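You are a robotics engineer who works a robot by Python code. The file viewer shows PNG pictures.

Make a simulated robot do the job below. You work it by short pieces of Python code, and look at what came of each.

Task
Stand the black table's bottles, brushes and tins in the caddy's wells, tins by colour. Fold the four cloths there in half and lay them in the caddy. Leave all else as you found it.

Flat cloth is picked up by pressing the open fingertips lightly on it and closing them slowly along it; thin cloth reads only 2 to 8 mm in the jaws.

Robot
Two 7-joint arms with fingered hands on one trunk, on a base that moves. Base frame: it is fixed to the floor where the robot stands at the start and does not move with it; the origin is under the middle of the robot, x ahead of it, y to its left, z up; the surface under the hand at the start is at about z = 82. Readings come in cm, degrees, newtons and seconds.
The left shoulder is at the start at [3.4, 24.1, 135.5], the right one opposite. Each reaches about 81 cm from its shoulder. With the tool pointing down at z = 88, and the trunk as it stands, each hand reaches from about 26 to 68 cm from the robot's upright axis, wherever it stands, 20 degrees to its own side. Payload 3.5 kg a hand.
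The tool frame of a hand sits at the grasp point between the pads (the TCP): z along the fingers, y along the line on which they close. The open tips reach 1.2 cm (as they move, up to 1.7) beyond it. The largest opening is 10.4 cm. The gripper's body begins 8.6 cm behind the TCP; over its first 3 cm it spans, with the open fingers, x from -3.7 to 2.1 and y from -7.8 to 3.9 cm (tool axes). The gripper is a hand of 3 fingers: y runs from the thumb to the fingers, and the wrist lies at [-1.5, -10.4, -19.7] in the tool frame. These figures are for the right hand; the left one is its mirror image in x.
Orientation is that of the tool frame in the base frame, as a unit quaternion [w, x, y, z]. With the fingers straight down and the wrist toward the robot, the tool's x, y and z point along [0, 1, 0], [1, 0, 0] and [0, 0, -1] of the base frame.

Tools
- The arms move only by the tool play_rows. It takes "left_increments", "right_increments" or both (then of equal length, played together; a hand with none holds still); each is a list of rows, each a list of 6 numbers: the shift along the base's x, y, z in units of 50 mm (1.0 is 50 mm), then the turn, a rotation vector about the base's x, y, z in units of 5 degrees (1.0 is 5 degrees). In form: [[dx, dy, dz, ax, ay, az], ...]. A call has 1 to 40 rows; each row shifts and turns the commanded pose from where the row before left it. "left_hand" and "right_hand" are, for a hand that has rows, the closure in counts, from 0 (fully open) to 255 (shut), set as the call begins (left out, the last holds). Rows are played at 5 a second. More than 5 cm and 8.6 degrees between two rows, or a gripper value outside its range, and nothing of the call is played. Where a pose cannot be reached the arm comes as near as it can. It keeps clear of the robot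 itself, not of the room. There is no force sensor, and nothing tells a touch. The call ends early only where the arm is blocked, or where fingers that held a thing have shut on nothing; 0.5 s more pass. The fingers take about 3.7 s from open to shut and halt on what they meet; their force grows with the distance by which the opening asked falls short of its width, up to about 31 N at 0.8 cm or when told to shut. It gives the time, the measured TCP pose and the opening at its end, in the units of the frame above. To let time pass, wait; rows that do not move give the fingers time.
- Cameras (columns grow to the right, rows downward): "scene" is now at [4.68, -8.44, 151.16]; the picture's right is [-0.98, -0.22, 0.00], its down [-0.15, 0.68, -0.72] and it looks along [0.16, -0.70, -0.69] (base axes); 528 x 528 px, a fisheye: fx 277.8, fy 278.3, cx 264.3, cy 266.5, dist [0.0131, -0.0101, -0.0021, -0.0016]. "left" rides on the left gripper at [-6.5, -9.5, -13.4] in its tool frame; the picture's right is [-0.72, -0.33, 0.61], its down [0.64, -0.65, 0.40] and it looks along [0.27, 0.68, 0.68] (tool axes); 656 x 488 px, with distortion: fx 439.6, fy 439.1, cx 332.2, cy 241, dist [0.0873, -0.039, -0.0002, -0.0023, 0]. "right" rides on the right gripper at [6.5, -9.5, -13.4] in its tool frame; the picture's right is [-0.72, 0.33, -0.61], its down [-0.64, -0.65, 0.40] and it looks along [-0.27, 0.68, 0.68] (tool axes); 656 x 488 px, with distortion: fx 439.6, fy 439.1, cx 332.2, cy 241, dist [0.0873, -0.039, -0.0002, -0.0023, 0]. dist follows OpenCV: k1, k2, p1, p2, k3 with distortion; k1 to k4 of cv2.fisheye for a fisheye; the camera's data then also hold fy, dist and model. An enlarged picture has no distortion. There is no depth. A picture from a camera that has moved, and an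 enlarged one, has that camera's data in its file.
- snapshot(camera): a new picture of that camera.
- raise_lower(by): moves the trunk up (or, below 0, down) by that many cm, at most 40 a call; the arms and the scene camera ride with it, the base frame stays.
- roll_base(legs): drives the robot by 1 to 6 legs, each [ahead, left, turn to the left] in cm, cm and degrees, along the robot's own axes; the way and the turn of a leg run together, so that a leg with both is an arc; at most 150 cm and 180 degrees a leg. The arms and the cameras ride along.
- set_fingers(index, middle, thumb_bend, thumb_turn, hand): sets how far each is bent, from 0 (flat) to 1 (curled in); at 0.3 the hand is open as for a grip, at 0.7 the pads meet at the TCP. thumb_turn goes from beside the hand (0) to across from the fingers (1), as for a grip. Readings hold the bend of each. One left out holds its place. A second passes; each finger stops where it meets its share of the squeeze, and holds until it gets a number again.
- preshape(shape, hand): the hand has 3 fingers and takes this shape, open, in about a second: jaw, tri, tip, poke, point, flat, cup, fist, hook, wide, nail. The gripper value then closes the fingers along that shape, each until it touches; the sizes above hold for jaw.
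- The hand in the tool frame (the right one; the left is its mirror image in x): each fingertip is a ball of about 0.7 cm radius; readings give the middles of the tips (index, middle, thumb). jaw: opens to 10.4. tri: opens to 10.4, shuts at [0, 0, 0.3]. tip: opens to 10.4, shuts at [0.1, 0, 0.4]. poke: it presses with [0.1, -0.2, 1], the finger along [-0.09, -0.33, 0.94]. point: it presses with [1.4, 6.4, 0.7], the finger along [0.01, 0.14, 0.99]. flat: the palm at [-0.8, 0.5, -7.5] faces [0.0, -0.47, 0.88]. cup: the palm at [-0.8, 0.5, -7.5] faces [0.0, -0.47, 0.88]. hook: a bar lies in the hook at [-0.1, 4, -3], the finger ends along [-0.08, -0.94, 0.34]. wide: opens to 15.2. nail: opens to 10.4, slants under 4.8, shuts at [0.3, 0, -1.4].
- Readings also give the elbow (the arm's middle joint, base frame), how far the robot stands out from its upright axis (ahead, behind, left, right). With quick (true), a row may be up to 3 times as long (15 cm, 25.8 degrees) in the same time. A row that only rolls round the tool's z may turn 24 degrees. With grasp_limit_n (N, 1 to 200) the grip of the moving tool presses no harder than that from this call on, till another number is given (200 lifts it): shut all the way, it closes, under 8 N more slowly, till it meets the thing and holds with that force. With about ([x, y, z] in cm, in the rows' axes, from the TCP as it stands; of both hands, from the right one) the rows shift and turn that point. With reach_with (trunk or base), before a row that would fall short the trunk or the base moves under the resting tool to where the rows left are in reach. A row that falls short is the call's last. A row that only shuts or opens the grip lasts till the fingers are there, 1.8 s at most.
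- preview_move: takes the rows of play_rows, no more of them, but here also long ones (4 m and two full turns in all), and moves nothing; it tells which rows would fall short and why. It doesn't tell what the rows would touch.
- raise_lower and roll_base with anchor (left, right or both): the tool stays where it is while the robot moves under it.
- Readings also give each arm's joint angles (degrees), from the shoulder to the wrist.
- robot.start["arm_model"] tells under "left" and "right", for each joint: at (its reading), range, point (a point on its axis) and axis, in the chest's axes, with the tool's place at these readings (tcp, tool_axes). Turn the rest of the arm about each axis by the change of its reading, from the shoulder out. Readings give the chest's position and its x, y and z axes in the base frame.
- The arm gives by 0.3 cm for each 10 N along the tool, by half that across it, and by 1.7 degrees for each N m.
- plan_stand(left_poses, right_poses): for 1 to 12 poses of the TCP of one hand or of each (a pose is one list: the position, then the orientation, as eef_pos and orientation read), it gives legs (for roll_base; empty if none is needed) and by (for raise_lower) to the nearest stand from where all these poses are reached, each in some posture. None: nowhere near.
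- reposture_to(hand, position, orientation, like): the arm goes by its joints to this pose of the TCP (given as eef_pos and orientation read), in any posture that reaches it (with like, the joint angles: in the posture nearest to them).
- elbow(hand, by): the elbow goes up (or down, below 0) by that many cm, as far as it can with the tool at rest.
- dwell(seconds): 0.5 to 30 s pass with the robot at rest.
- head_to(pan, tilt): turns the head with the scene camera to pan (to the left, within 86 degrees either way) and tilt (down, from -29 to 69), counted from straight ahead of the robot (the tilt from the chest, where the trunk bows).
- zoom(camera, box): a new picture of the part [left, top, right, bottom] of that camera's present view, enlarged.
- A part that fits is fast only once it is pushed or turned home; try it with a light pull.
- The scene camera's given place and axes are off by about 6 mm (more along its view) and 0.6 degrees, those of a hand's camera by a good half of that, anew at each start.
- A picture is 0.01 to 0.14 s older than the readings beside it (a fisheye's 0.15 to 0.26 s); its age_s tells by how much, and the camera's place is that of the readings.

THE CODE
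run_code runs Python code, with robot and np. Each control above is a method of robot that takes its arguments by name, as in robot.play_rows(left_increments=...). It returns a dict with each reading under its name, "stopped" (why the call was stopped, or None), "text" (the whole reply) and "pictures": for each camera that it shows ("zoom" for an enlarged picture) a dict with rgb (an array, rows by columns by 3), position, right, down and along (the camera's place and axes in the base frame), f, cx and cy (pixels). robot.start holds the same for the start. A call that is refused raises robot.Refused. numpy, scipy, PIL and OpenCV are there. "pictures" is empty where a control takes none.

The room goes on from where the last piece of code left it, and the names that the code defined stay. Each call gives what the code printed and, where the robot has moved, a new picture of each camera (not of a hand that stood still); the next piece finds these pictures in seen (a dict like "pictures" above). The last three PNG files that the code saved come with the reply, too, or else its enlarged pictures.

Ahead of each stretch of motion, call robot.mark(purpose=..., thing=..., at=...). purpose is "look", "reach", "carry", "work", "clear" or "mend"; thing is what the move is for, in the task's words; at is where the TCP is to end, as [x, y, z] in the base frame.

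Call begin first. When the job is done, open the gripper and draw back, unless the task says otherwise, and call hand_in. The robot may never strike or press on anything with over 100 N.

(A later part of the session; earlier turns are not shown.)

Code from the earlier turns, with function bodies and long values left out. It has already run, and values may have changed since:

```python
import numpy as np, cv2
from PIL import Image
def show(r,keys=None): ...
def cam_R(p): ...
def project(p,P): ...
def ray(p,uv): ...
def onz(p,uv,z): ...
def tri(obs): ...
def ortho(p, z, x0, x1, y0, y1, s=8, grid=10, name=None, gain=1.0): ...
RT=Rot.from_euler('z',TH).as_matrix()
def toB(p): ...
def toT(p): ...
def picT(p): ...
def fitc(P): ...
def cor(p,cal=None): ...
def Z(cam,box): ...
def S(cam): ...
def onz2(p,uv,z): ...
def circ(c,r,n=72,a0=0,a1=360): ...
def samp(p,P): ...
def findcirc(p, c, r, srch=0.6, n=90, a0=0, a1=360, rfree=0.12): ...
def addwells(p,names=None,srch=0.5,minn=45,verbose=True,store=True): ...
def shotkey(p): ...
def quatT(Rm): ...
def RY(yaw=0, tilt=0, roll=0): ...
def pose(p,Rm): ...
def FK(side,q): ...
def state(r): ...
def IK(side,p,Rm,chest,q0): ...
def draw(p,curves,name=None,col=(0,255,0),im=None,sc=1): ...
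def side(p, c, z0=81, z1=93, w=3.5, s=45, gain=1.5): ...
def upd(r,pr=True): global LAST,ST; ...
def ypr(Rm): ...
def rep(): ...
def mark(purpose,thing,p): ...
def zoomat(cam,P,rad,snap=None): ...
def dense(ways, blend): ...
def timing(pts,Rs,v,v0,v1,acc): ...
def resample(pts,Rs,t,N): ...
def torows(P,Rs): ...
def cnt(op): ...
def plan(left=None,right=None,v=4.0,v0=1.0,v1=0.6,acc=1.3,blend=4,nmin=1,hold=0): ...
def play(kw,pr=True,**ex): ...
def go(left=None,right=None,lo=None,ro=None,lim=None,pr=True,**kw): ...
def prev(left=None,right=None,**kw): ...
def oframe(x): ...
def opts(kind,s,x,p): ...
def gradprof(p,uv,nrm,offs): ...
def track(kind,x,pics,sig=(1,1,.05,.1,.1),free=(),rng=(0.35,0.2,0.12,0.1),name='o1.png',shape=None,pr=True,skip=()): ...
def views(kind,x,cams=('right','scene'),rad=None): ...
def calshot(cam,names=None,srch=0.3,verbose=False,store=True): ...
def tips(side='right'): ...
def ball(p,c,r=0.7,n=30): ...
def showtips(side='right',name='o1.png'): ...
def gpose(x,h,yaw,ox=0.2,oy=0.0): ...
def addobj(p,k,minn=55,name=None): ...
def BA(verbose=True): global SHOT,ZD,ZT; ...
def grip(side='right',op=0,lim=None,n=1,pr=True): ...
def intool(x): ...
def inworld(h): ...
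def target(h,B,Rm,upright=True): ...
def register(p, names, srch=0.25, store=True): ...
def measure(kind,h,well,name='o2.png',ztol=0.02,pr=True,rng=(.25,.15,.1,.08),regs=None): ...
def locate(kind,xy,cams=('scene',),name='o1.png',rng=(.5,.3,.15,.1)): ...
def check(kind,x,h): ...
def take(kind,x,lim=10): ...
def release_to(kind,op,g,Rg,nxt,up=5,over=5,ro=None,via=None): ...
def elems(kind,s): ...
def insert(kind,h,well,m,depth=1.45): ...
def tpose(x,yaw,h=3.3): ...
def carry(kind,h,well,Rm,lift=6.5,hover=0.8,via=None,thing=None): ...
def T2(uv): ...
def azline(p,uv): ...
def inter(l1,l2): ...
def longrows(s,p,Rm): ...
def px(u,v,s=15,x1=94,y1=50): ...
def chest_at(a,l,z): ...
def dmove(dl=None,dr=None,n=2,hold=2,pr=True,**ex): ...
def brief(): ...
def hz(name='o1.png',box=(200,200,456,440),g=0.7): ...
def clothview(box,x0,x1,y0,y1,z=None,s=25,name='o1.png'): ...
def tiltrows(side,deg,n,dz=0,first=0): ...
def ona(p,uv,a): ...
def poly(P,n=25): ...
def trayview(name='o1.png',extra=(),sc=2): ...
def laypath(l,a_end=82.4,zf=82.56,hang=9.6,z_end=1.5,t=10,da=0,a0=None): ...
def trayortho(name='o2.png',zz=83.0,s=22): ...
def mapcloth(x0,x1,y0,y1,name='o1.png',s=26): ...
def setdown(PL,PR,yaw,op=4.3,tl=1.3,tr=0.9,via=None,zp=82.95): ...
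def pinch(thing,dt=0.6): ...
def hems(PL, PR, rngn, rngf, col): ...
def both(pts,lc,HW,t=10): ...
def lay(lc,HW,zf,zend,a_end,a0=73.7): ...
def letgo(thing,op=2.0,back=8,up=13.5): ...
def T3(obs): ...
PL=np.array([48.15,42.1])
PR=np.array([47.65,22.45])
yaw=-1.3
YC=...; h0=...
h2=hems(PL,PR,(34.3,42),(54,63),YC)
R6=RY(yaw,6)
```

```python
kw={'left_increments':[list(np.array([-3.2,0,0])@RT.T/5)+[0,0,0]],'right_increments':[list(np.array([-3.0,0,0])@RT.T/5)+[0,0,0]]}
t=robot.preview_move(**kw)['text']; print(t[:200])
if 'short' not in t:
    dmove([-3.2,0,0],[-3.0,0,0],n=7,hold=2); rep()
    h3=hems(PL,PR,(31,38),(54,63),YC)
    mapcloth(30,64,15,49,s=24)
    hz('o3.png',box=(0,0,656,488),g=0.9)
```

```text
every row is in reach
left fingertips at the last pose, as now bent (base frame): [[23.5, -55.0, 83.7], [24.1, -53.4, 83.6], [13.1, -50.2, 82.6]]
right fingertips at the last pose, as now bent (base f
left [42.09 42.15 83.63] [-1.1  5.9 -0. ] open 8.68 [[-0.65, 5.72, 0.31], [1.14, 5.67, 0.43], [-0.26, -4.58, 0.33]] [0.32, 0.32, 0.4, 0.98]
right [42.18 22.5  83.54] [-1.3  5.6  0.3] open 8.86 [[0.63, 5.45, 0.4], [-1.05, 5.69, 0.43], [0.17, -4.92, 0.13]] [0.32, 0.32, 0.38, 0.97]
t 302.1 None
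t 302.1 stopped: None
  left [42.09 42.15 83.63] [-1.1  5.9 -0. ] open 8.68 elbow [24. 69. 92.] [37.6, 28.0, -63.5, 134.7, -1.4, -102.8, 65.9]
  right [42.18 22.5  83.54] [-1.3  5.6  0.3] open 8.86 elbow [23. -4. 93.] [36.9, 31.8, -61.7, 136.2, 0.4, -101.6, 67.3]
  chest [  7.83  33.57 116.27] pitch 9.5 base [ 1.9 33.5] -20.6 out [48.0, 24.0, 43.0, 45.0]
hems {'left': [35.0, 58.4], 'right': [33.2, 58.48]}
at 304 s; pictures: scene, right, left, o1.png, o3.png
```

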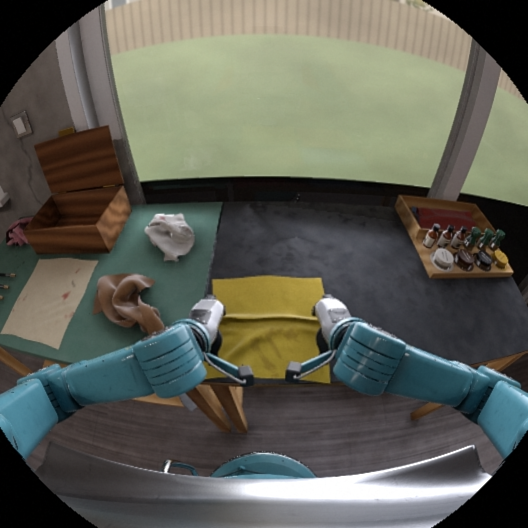

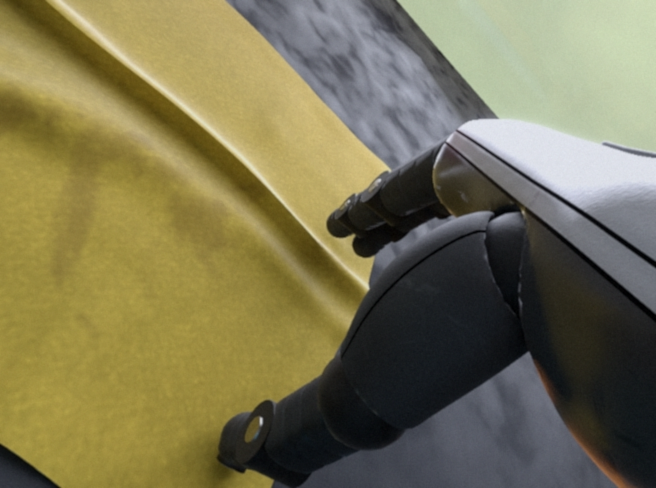

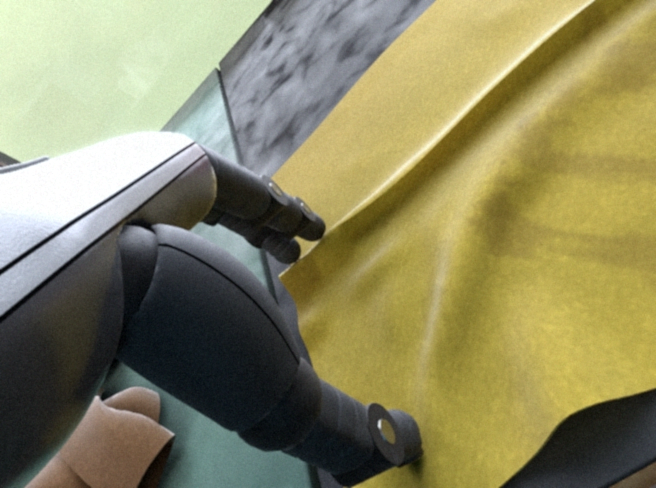

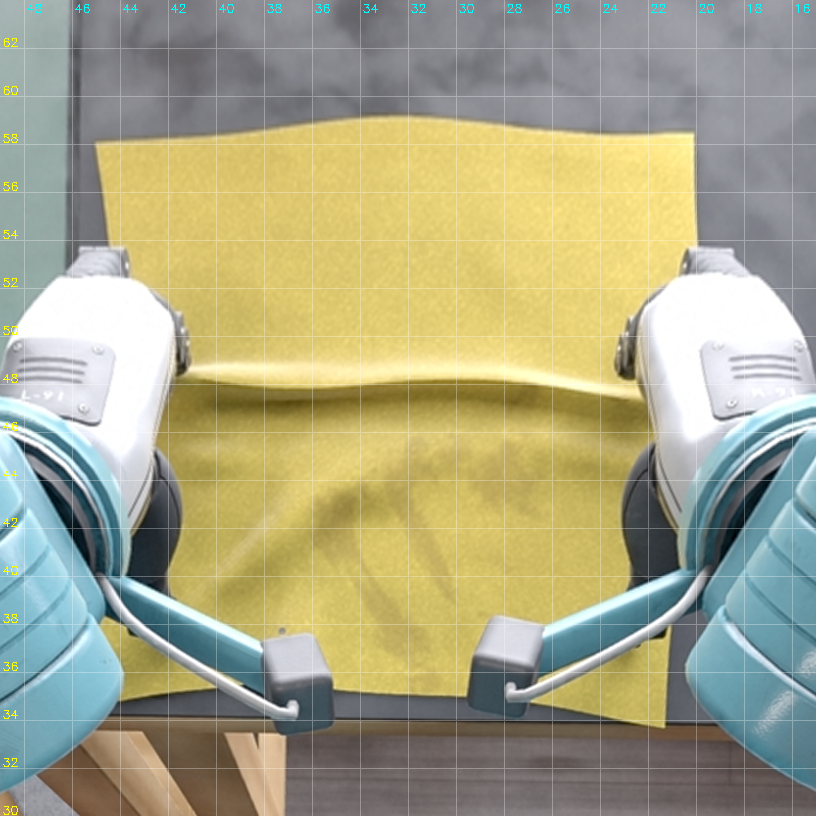

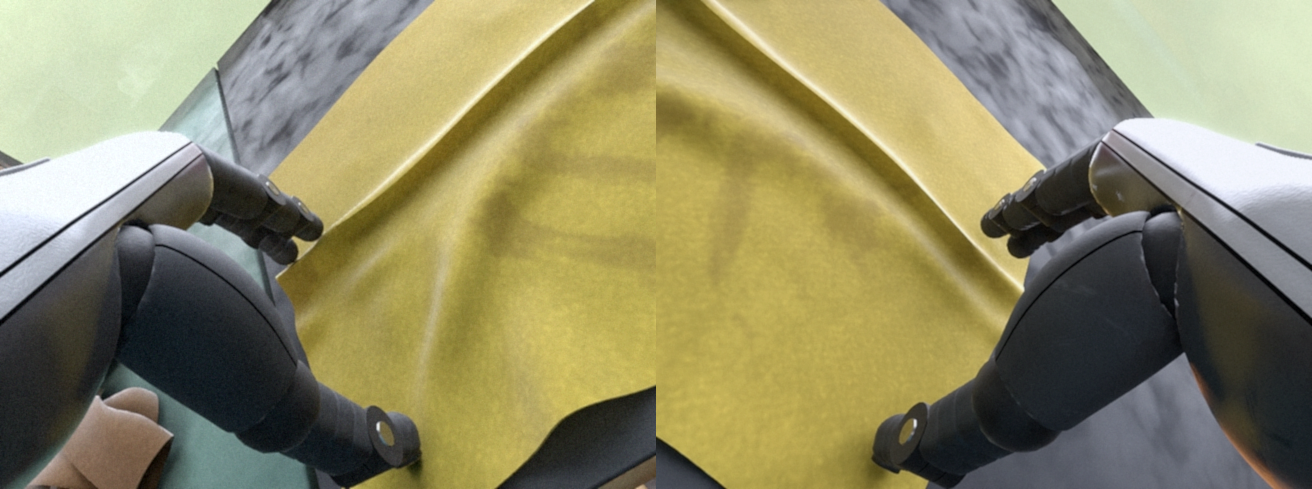

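```python
PL=np.array([46.85,42.1]); PR=np.array([46.4,22.5])
mark('reach','yellow cloth',[*PR,83.0])
go([[42.6,42.1,85.3],(np.r_[PL,85.3],RY(yaw,.4)),np.r_[PL,84.6]],[[42.6,22.5,85.3],(np.r_[PR,85.3],RY(yaw,.05)),np.r_[PR,84.6]],v=.7,v0=.7,v1=.4,blend=1,nmin=13,hold=2,pr=False,lo=None,ro=None) if False else None
go([[42.4,42.1,85.0]],[[42.4,22.5,85.0]],v=.8,v0=.8,v1=.8,pr=False)
go([(np.r_[PL,85.0],RY(yaw,.4))],[(np.r_[PR,85.0],RY(yaw,.05))],lo=2.8,ro=3.0,v=.5,v0=.5,v1=.3,nmin=12,hold=2,pr=False); brief()
h4=hems(PL,PR,(34.1,38),(54,63),YC)
ims=[]
for s,P in (('left',PL),('right',PR)):
    v=cor(zoomat(s,[[P[0],P[1],82.3],[P[0]-5,P[1],82.3],[P[0]+5,P[1],82.3]],4))
    ims.append(ortho(v,82.3,41,53,P[1]-6,P[1]+6,s=55,grid=1,gain=1.2))
Image.fromarray(np.hstack(ims)).save('o2.png')
mapcloth(30,64,15,49,s=24)
hz('o3.png',box=(200,200,520,460),g=0.9)
```

```text
left [46.86 42.02 85.13] [-1.3  0.4  0.2] open 2.87 [[-0.65, 2.11, 0.41], [1.11, 2.16, 0.43], [0.04, -2.19, 0.23]] [0.6, 0.59, 0.59, 1.0]
right [46.4  22.41 85.04] [-1.3  0.5  0.1] open 2.83 [[0.56, 2.19, 0.39], [-1.13, 2.15, 0.41], [0.0, -2.26, 0.32]] [0.58, 0.58, 0.59, 1.0]
t 308.5 None
hems {'left': [34.7, 58.36], 'right': [36.18, 58.4]}
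at 309 s; pictures: scene, right, left, o2.png, o1.png, o3.png
```

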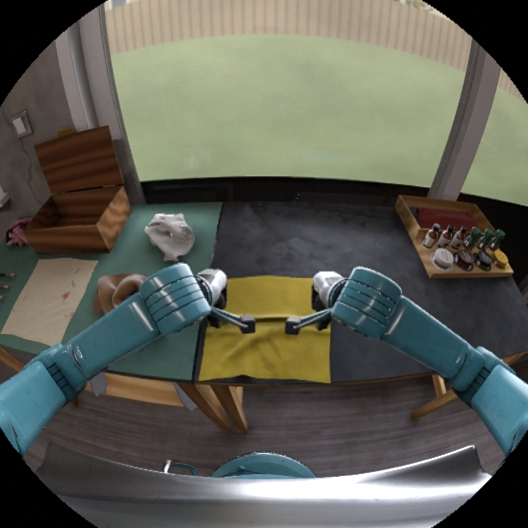

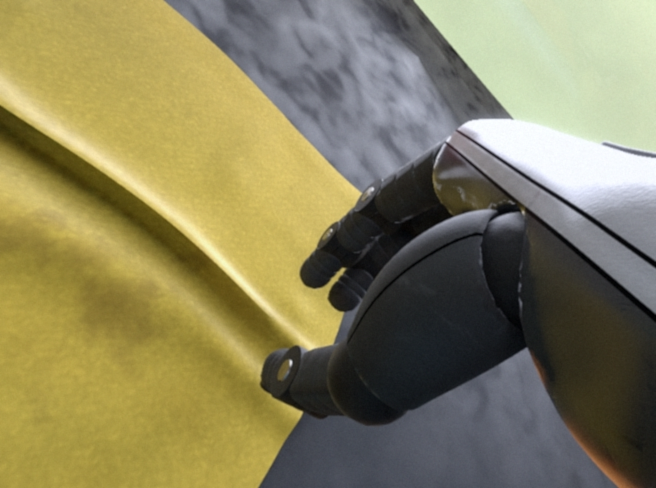

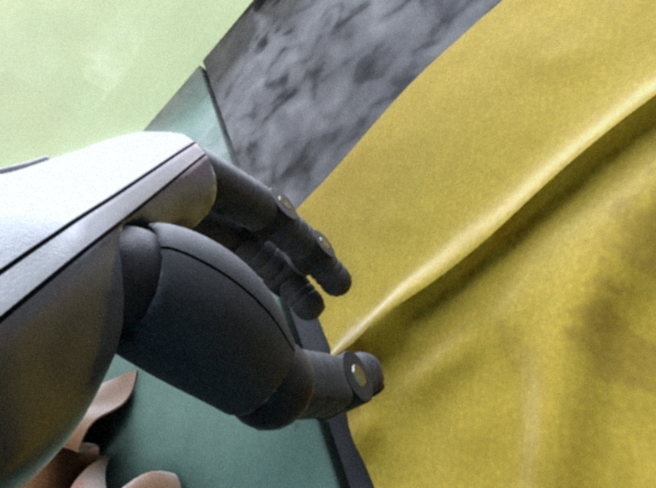

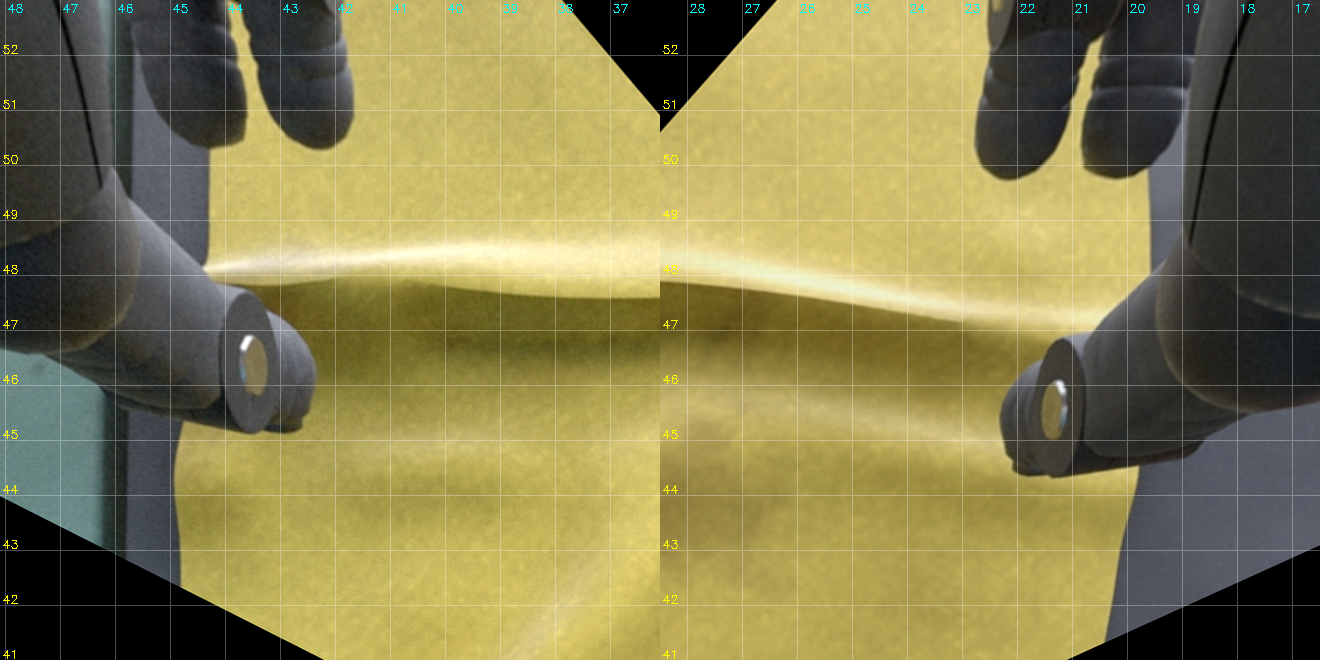

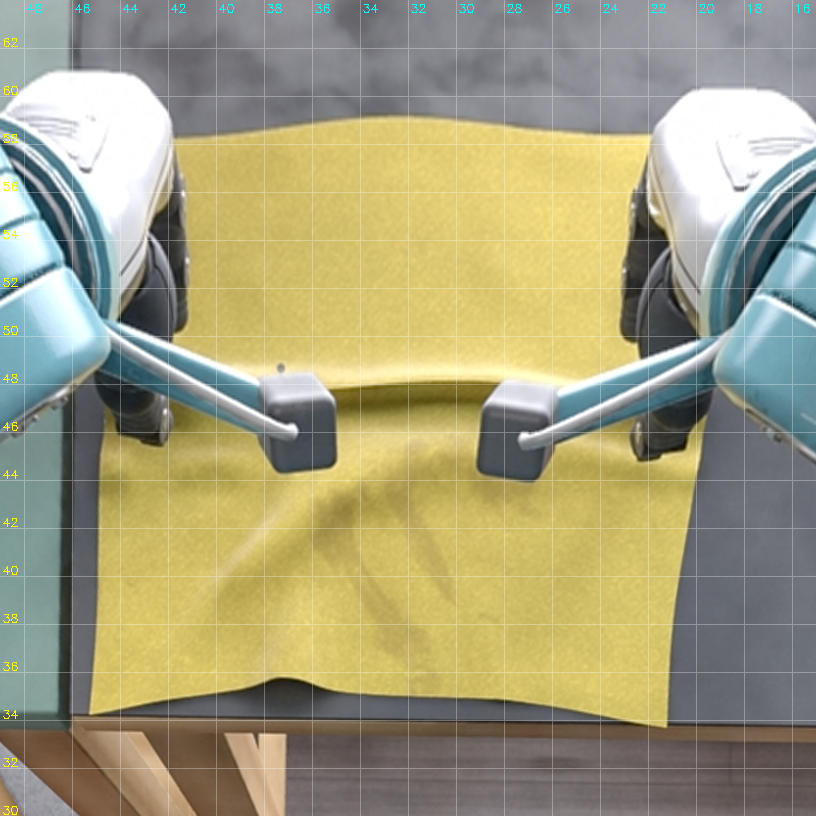

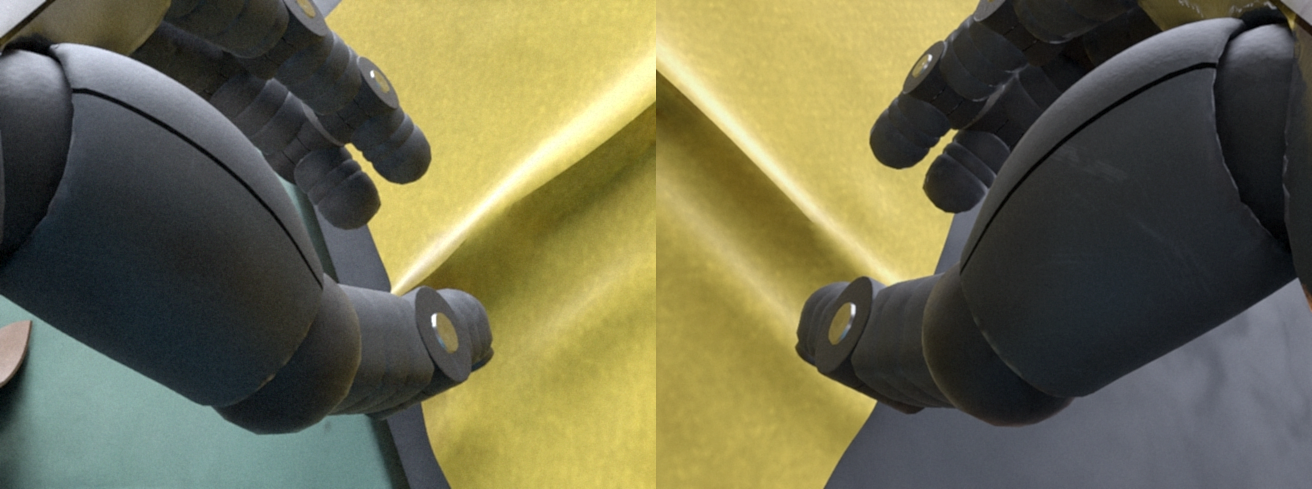

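```python
PL=np.array([46.85,42.05]); PR=np.array([46.7,22.45])
mark('work','yellow cloth',[*PR,83.0])
go([(np.r_[PL,83.8],RY(yaw,.45)),np.r_[PL,82.9]],[(np.r_[PR,83.8],RY(yaw,.05)),np.r_[PR,82.9]],v=.5,v0=.5,v1=.25,blend=.3,hold=2,pr=False); brief()
play({'left_increments':[[0.]*6],'right_increments':[[0.]*6]},pr=False,left_hand=cnt(1.7),right_hand=cnt(1.7),grasp_limit_n=12); brief()
h5=hems(PL,PR,(34.2,39),(54,63),YC)
mapcloth(30,64,15,49,s=24)
hz('o3.png',box=(200,200,520,460),g=0.9)
```

```text
left [46.8  42.   83.22] [-1.3  0.3 -0.5] open 2.97 [[-0.65, 2.11, 0.41], [1.11, 2.16, 0.43], [0.11, -2.21, 0.23]] [0.6, 0.59, 0.58, 1.0]
right [46.71 22.52 83.22] [-1.3 -0.   0.2] open 3.08 [[0.56, 2.22, 0.34], [-1.13, 2.15, 0.41], [0.0, -2.26, 0.32]] [0.59, 0.58, 0.59, 1.0]
t 310.3 None
left [46.91 41.99 83.04] [-1.3  0.6 -0.5] open 1.61 [[-0.7, 0.83, 0.05], [1.13, 1.12, 0.21], [-0.03, -0.6, -0.09]] [0.71, 0.68, 0.65, 1.0]
right [46.77 22.47 82.97] [-1.3  0.1 -0.1] open 1.57 [[0.68, 0.78, 0.14], [-1.08, 1.15, 0.17], [0.15, -0.4, -0.05]] [0.71, 0.68, 0.65, 1.0]
t 311.6 None
hems {'left': [34.8, 57.88], 'right': [35.96, 58.28]}
at 312 s; pictures: scene, right, left, o1.png, o3.png
```

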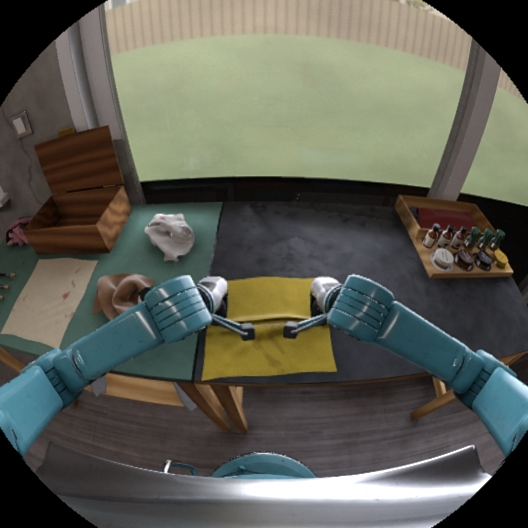

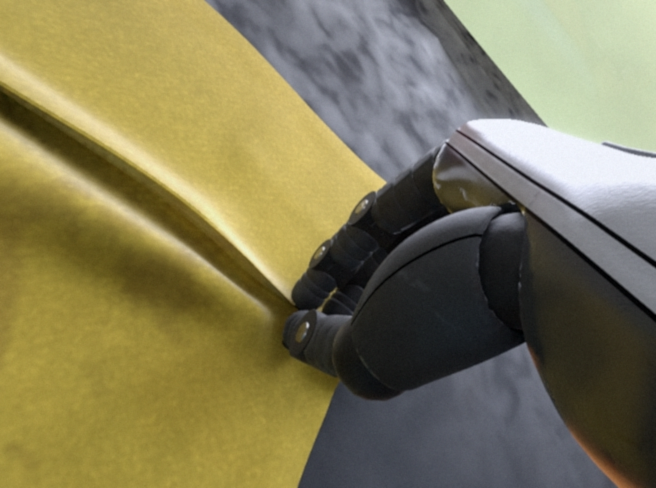

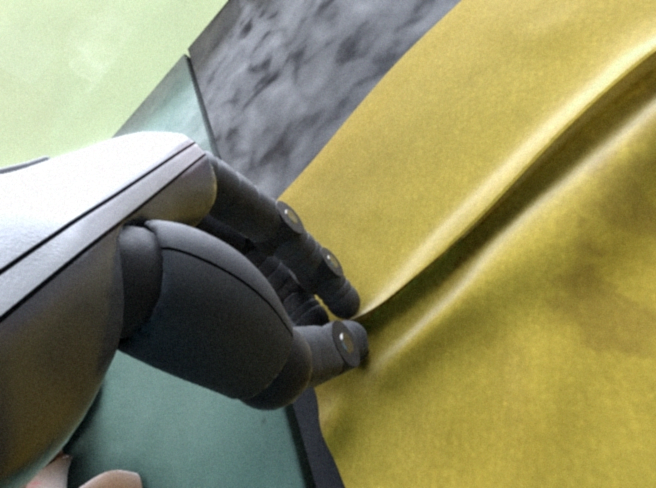

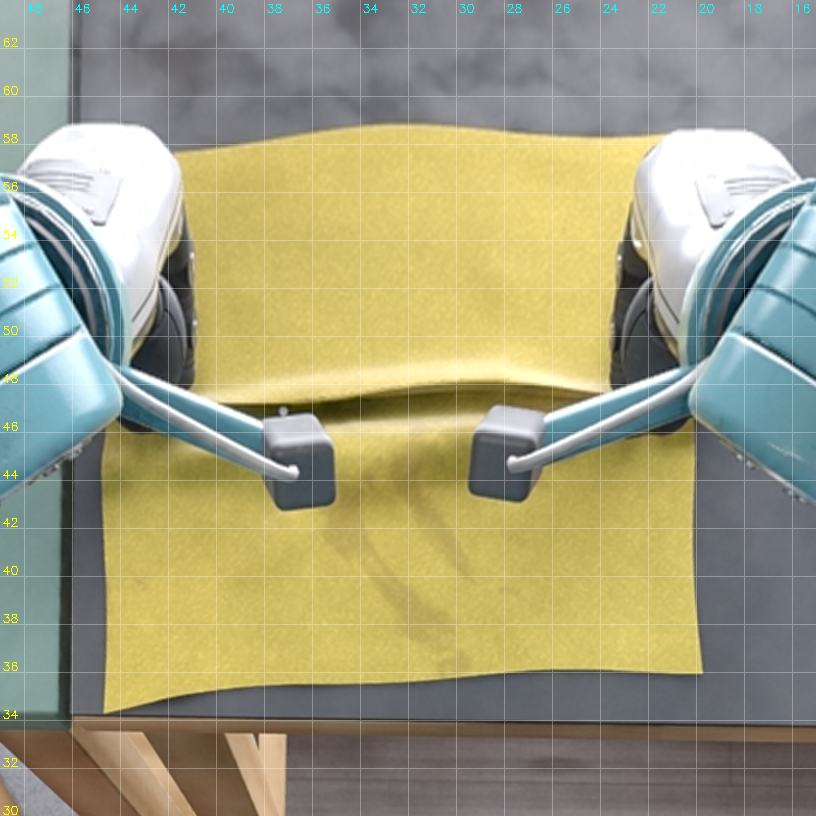

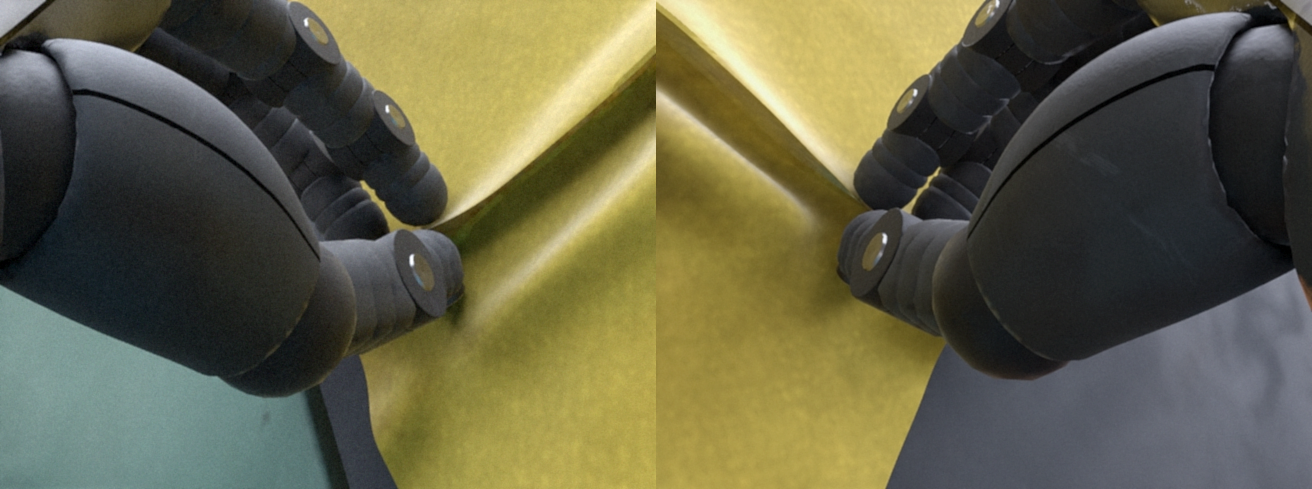

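```python
R35=RY(yaw,3.5)
mark('mend','yellow cloth',[51.3,22.45,83.1])
go([[46.9,42.0,84.6]],[[46.8,22.45,84.6]],lo=3.2,ro=3.2,v=.5,v0=.4,v1=.5,pr=False)
go([([47.95,42.0,84.6],R35)],[([49.35,22.45,84.6],R35)],lo=6.3,ro=6.3,v=.5,v0=.5,v1=.3,nmin=7,hold=1,pr=False); brief()
go([[47.95,42.0,83.03]],[[49.35,22.45,83.03]],v=.5,v0=.5,v1=.25,hold=1,pr=False); brief()
dmove([2.4,0,0],[1.5,0,0],n=7,hold=2)
h5=hems(PL,PR,(34.2,41),(54,63),YC)
mapcloth(30,64,15,49,s=24)
hz('o3.png',box=(200,160,560,480),g=0.9)
```

```text
left [47.89 42.03 84.53] [-1.4  3.3 -0. ] open 5.98 [[-0.61, 3.83, 0.43], [1.08, 3.86, 0.35], [0.05, -3.93, 0.27]] [0.46, 0.46, 0.49, 1.0]
right [49.39 22.55 84.69] [-1.2  3.3 -0.3] open 6.26 [[0.6, 3.79, 0.37], [-1.11, 3.85, 0.45], [-0.01, -4.02, 0.24]] [0.46, 0.46, 0.46, 1.0]
t 315.8 None
left [48.03 41.99 83.44] [-1.2  3.2  0.2] open 6.4 [[-0.61, 3.83, 0.43], [1.08, 3.86, 0.35], [0.05, -3.93, 0.27]] [0.46, 0.46, 0.44, 1.0]
right [49.33 22.46 83.38] [-1.2  3.  -0.1] open 6.23 [[0.6, 3.79, 0.37], [-1.11, 3.85, 0.45], [-0.01, -4.02, 0.24]] [0.46, 0.46, 0.46, 1.0]
t 317.3 None
left [50.15 41.91 83.42] [-1.4  3.   0.1] open 6.33 [[-0.61, 3.83, 0.43], [1.08, 3.86, 0.35], [0.05, -3.93, 0.27]] [0.46, 0.46, 0.45, 0.99]
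right [50.53 22.45 83.37] [-1.2  2.8 -0.2] open 6.23 [[0.6, 3.79, 0.37], [-1.11, 3.85, 0.45], [0.04, -3.88, 0.39]] [0.46, 0.46, 0.46, 0.99]
t 319.3 None
hems {'left': [36.64, 57.88], 'right': [36.84, 58.24]}
at 319 s; pictures: scene, right, left, o1.png, o3.png
```

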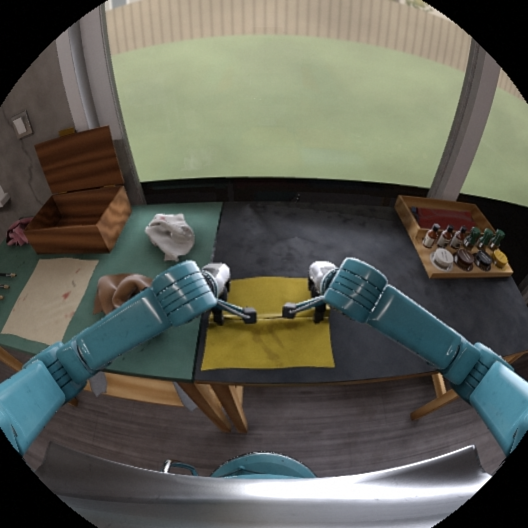

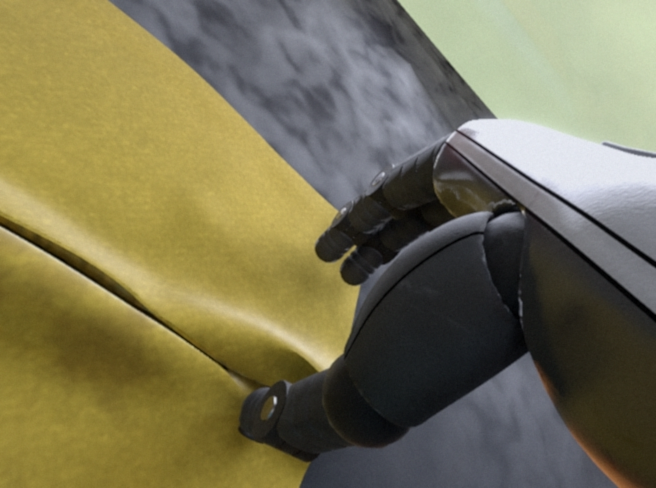

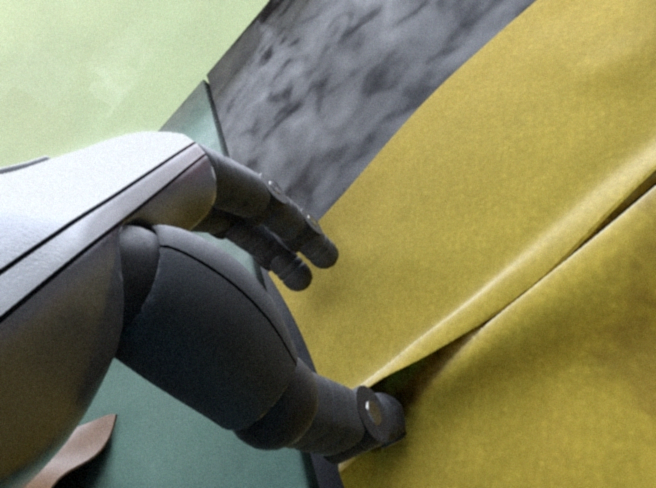

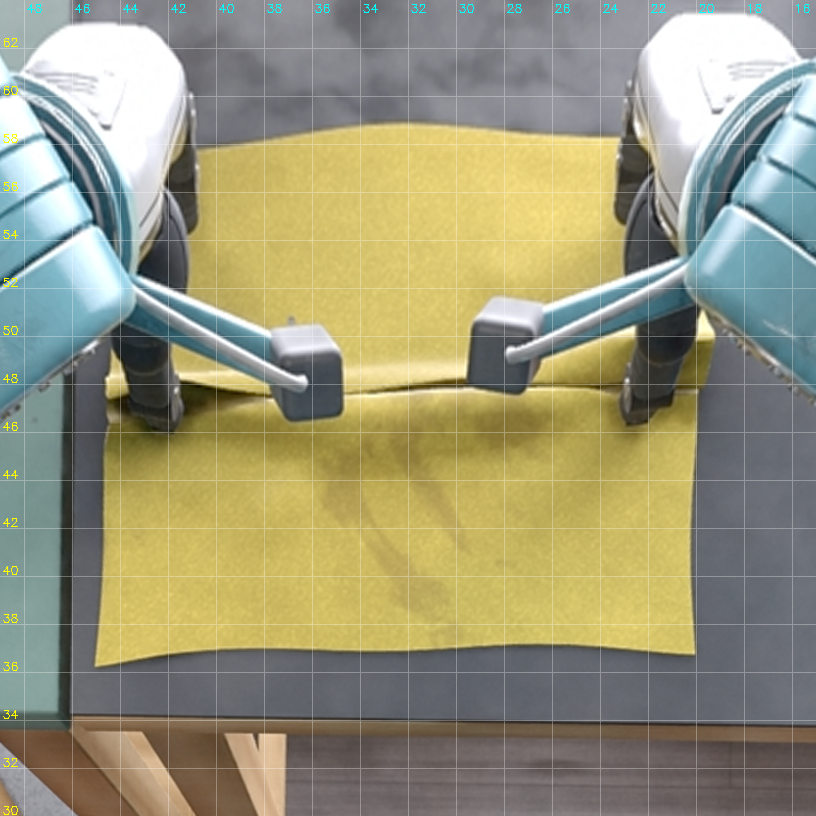

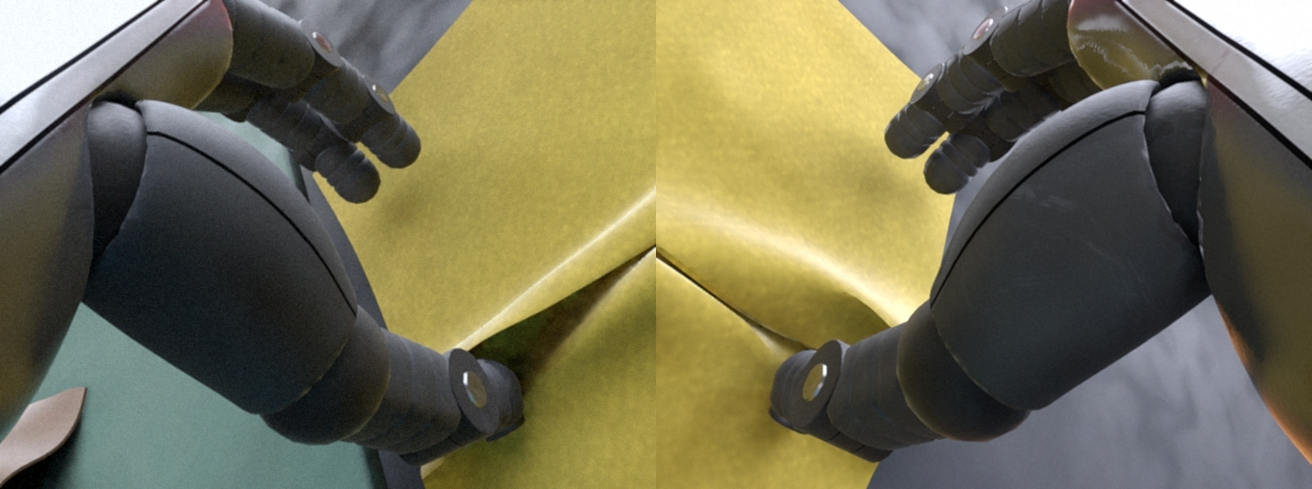

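```python
mark('mend','yellow cloth',[49.4,22.45,83.1])
go([[50.0,42.0,84.2],[48.3,42.0,84.2],[48.3,42.0,83.05]],[[50.4,22.45,84.2],[48.6,22.45,84.2],[48.6,22.45,83.05]],v=.6,v0=.4,v1=.25,blend=.4,hold=1,pr=False); brief()
hz('o2.png',box=(200,160,560,480),g=0.9)
dmove([1.3,0,0],[1.0,0,0],n=4,hold=2)
h5=hems(PL,PR,(34.2,41),(54,63),YC)
mapcloth(30,64,15,49,s=24)
hz('o3.png',box=(200,160,560,480),g=0.9)
```

```text
left [48.52 42.04 83.37] [-1.4  3.1  0. ] open 6.16 [[-0.61, 3.83, 0.43], [1.08, 3.86, 0.35], [0.05, -3.9, 0.34]] [0.46, 0.46, 0.47, 1.0]
right [48.93 22.41 83.36] [-1.2  2.9 -0. ] open 6.26 [[0.6, 3.79, 0.37], [-1.11, 3.85, 0.45], [-0.15, -3.91, 0.34]] [0.46, 0.46, 0.46, 1.0]
t 321.4 None
left [49.38 42.02 83.29] [-1.5  2.5  0.2] open 6.47 [[-0.61, 3.83, 0.43], [1.08, 3.86, 0.35], [-0.03, -4.35, 0.35]] [0.46, 0.46, 0.45, 0.99]
right [49.54 22.43 83.3 ] [-1.1  2.6 -0.1] open 6.61 [[0.6, 3.79, 0.37], [-1.11, 3.85, 0.45], [-0.06, -4.49, 0.23]] [0.46, 0.46, 0.43, 0.99]
t 323.1 None
hems {'left': [37.92, 57.88], 'right': [37.88, 58.24]}
at 324 s; pictures: scene, right, left, o2.png, o1.png, o3.png
```

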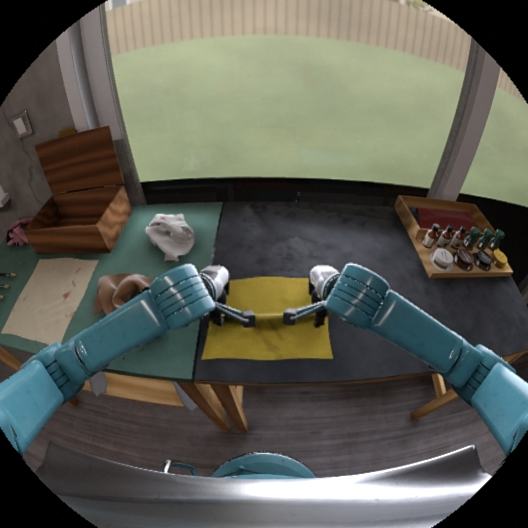

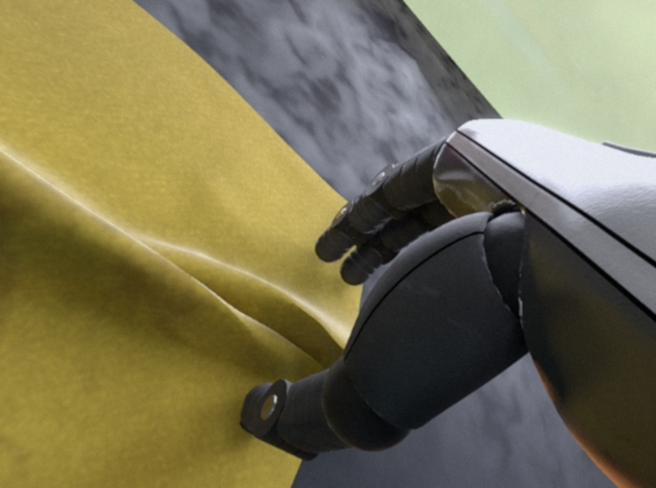

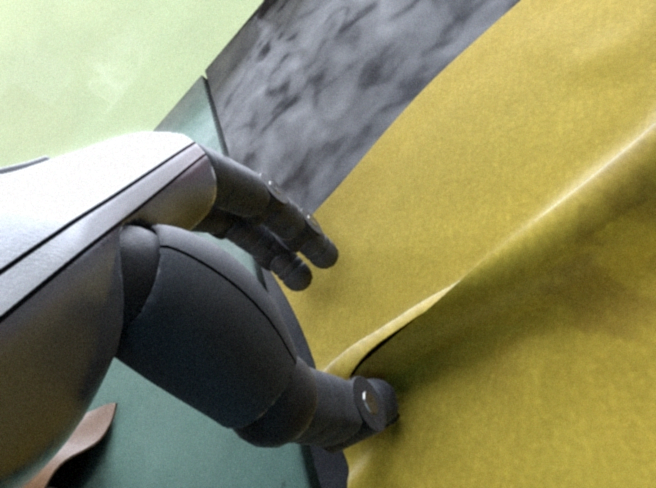

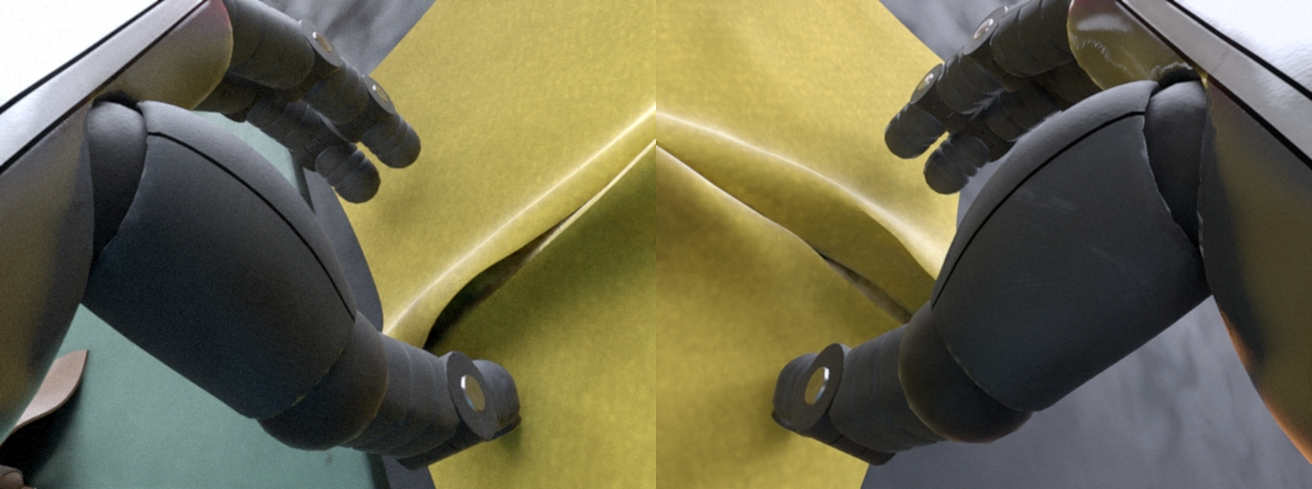

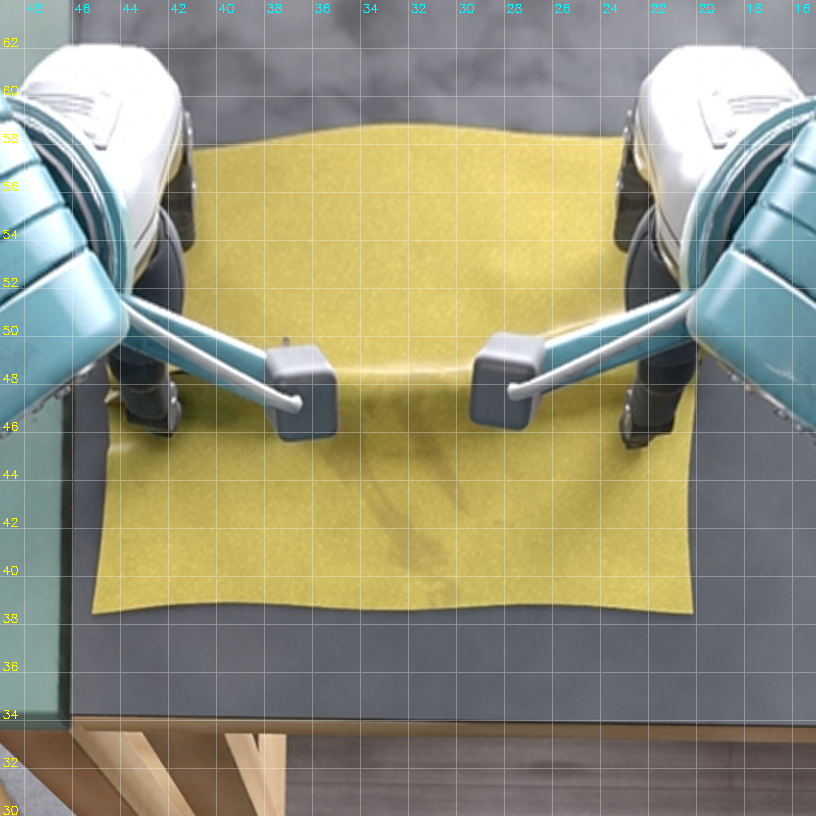

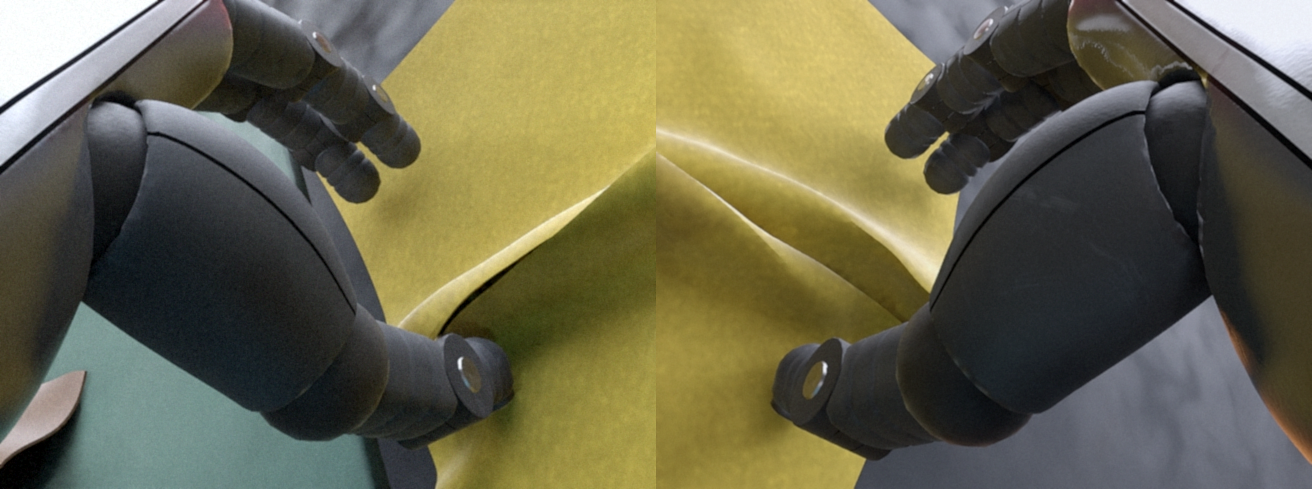

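```python
r=robot.snapshot(camera='scene'); print(r['text'][:200])
h5=hems(PL,PR,(34.2,42),(54,63),YC)
sn=S('scene')
ims=[]
for s,P in (('left',[48,42]),('right',[48.5,22.5])):
    v=cor(zoomat(s,[[P[0],P[1],82.3],[P[0]-4,P[1],82.3],[P[0]+5,P[1],82.3]],6))
    w=cor(zoomat('scene',[[P[0],P[1],82.3],[P[0]-4,P[1],82.3],[P[0]+5,P[1],82.3]],7,sn))
    o=0 if s=='right' else -4
    ims.append(np.vstack([ortho(q,82.2,43,55,P[1]-4+o,P[1]+8+o,s=45,grid=1,gain=1.2) for q in (v,w)]))
    print(np.round(v['position'],1),np.round(w['position'],1))
Image.fromarray(np.hstack(ims)).save('o2.png')
```

```text
taken
hems {'left': [38.68, 57.88], 'right': [38.52, 58.28]}
[39.1 35.6 96.3] [ 18.3  33.4 131. ]
[39.7 28.6 96.2] [ 18.3  33.4 131. ]
at 324 s; pictures: o2.png
```

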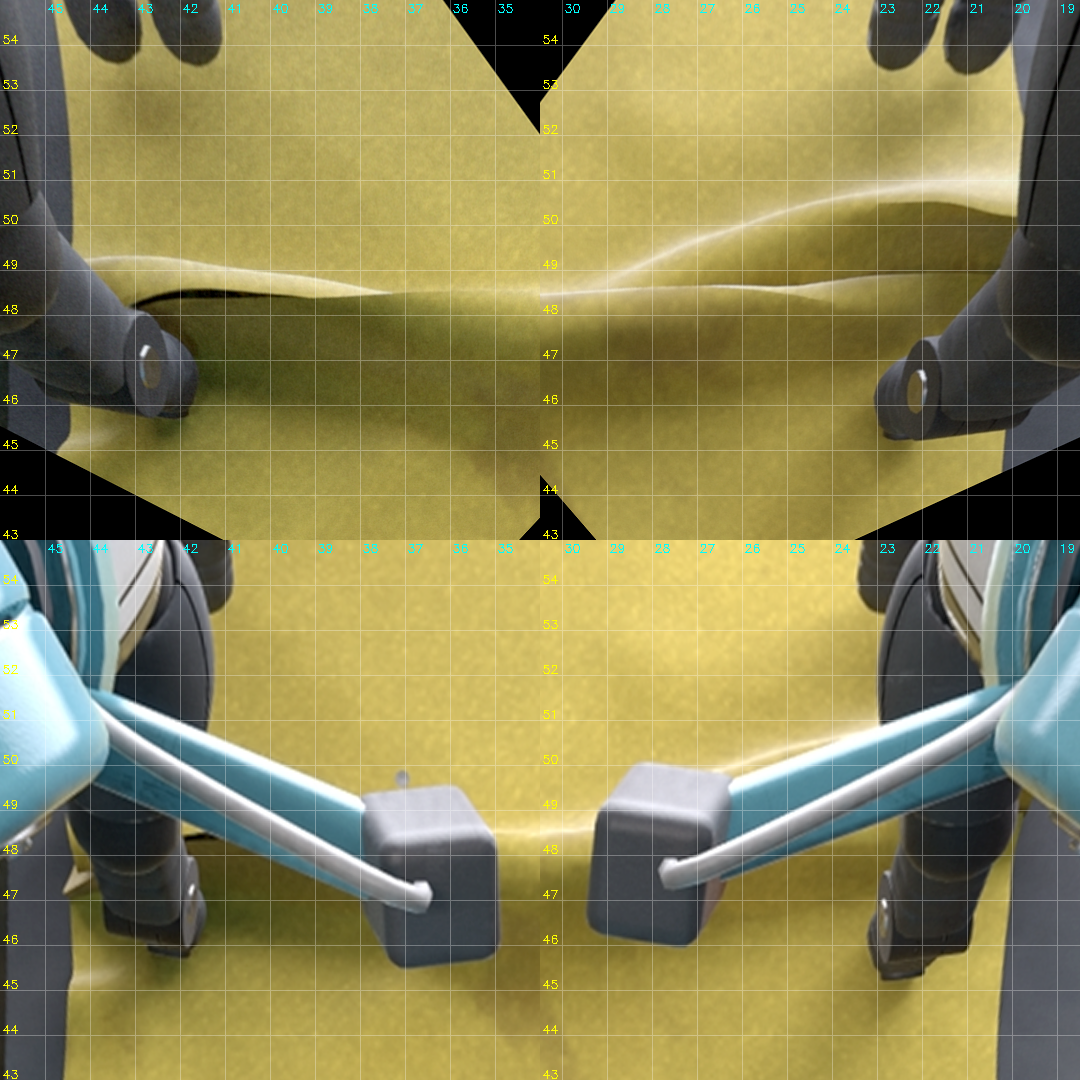

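```python
mark('mend','yellow cloth',[65.7,22.45,83.1])
go([[49.0,42.0,86.6],[58.8,42.0,86.6],[58.8,42.0,83.9]],[[49.2,22.45,86.6],[59.1,22.45,86.6],[59.1,22.45,83.9]],v=2,v0=.6,v1=.4,blend=1.5,pr=False)
go([[58.8,42.0,83.12]],[[59.1,22.45,83.12]],v=.3,v0=.3,v1=.25,hold=1,pr=False); brief()
dmove([6.9,0.15,0],[6.6,-0.15,0],n=12,hold=3)
mapcloth(34,68,15,49,s=26)
```

```text
left [58.87 42.   83.42] [-1.2  3.5  0.3] open 5.98 [[-0.61, 3.83, 0.43], [1.08, 3.86, 0.35], [-0.05, -3.56, 0.27]] [0.46, 0.46, 0.48, 1.0]
right [59.21 22.46 83.39] [-1.5  3.2 -0.1] open 6.09 [[0.6, 3.79, 0.37], [-1.11, 3.85, 0.45], [-0.19, -3.71, 0.33]] [0.46, 0.46, 0.47, 1.0]
t 327.5 None
left [65.35 42.05 83.38] [-1.4  3.   0.2] open 6.05 [[-0.61, 3.83, 0.43], [1.08, 3.86, 0.35], [-0.08, -3.84, 0.33]] [0.46, 0.46, 0.48, 1.0]
right [65.39 22.45 83.34] [-1.5  3.1  0. ] open 6.02 [[0.6, 3.79, 0.37], [-1.11, 3.85, 0.45], [0.04, -3.83, 0.27]] [0.46, 0.46, 0.48, 1.0]
t 331.1 None
at 331 s; pictures: scene, right, left, o1.png
```

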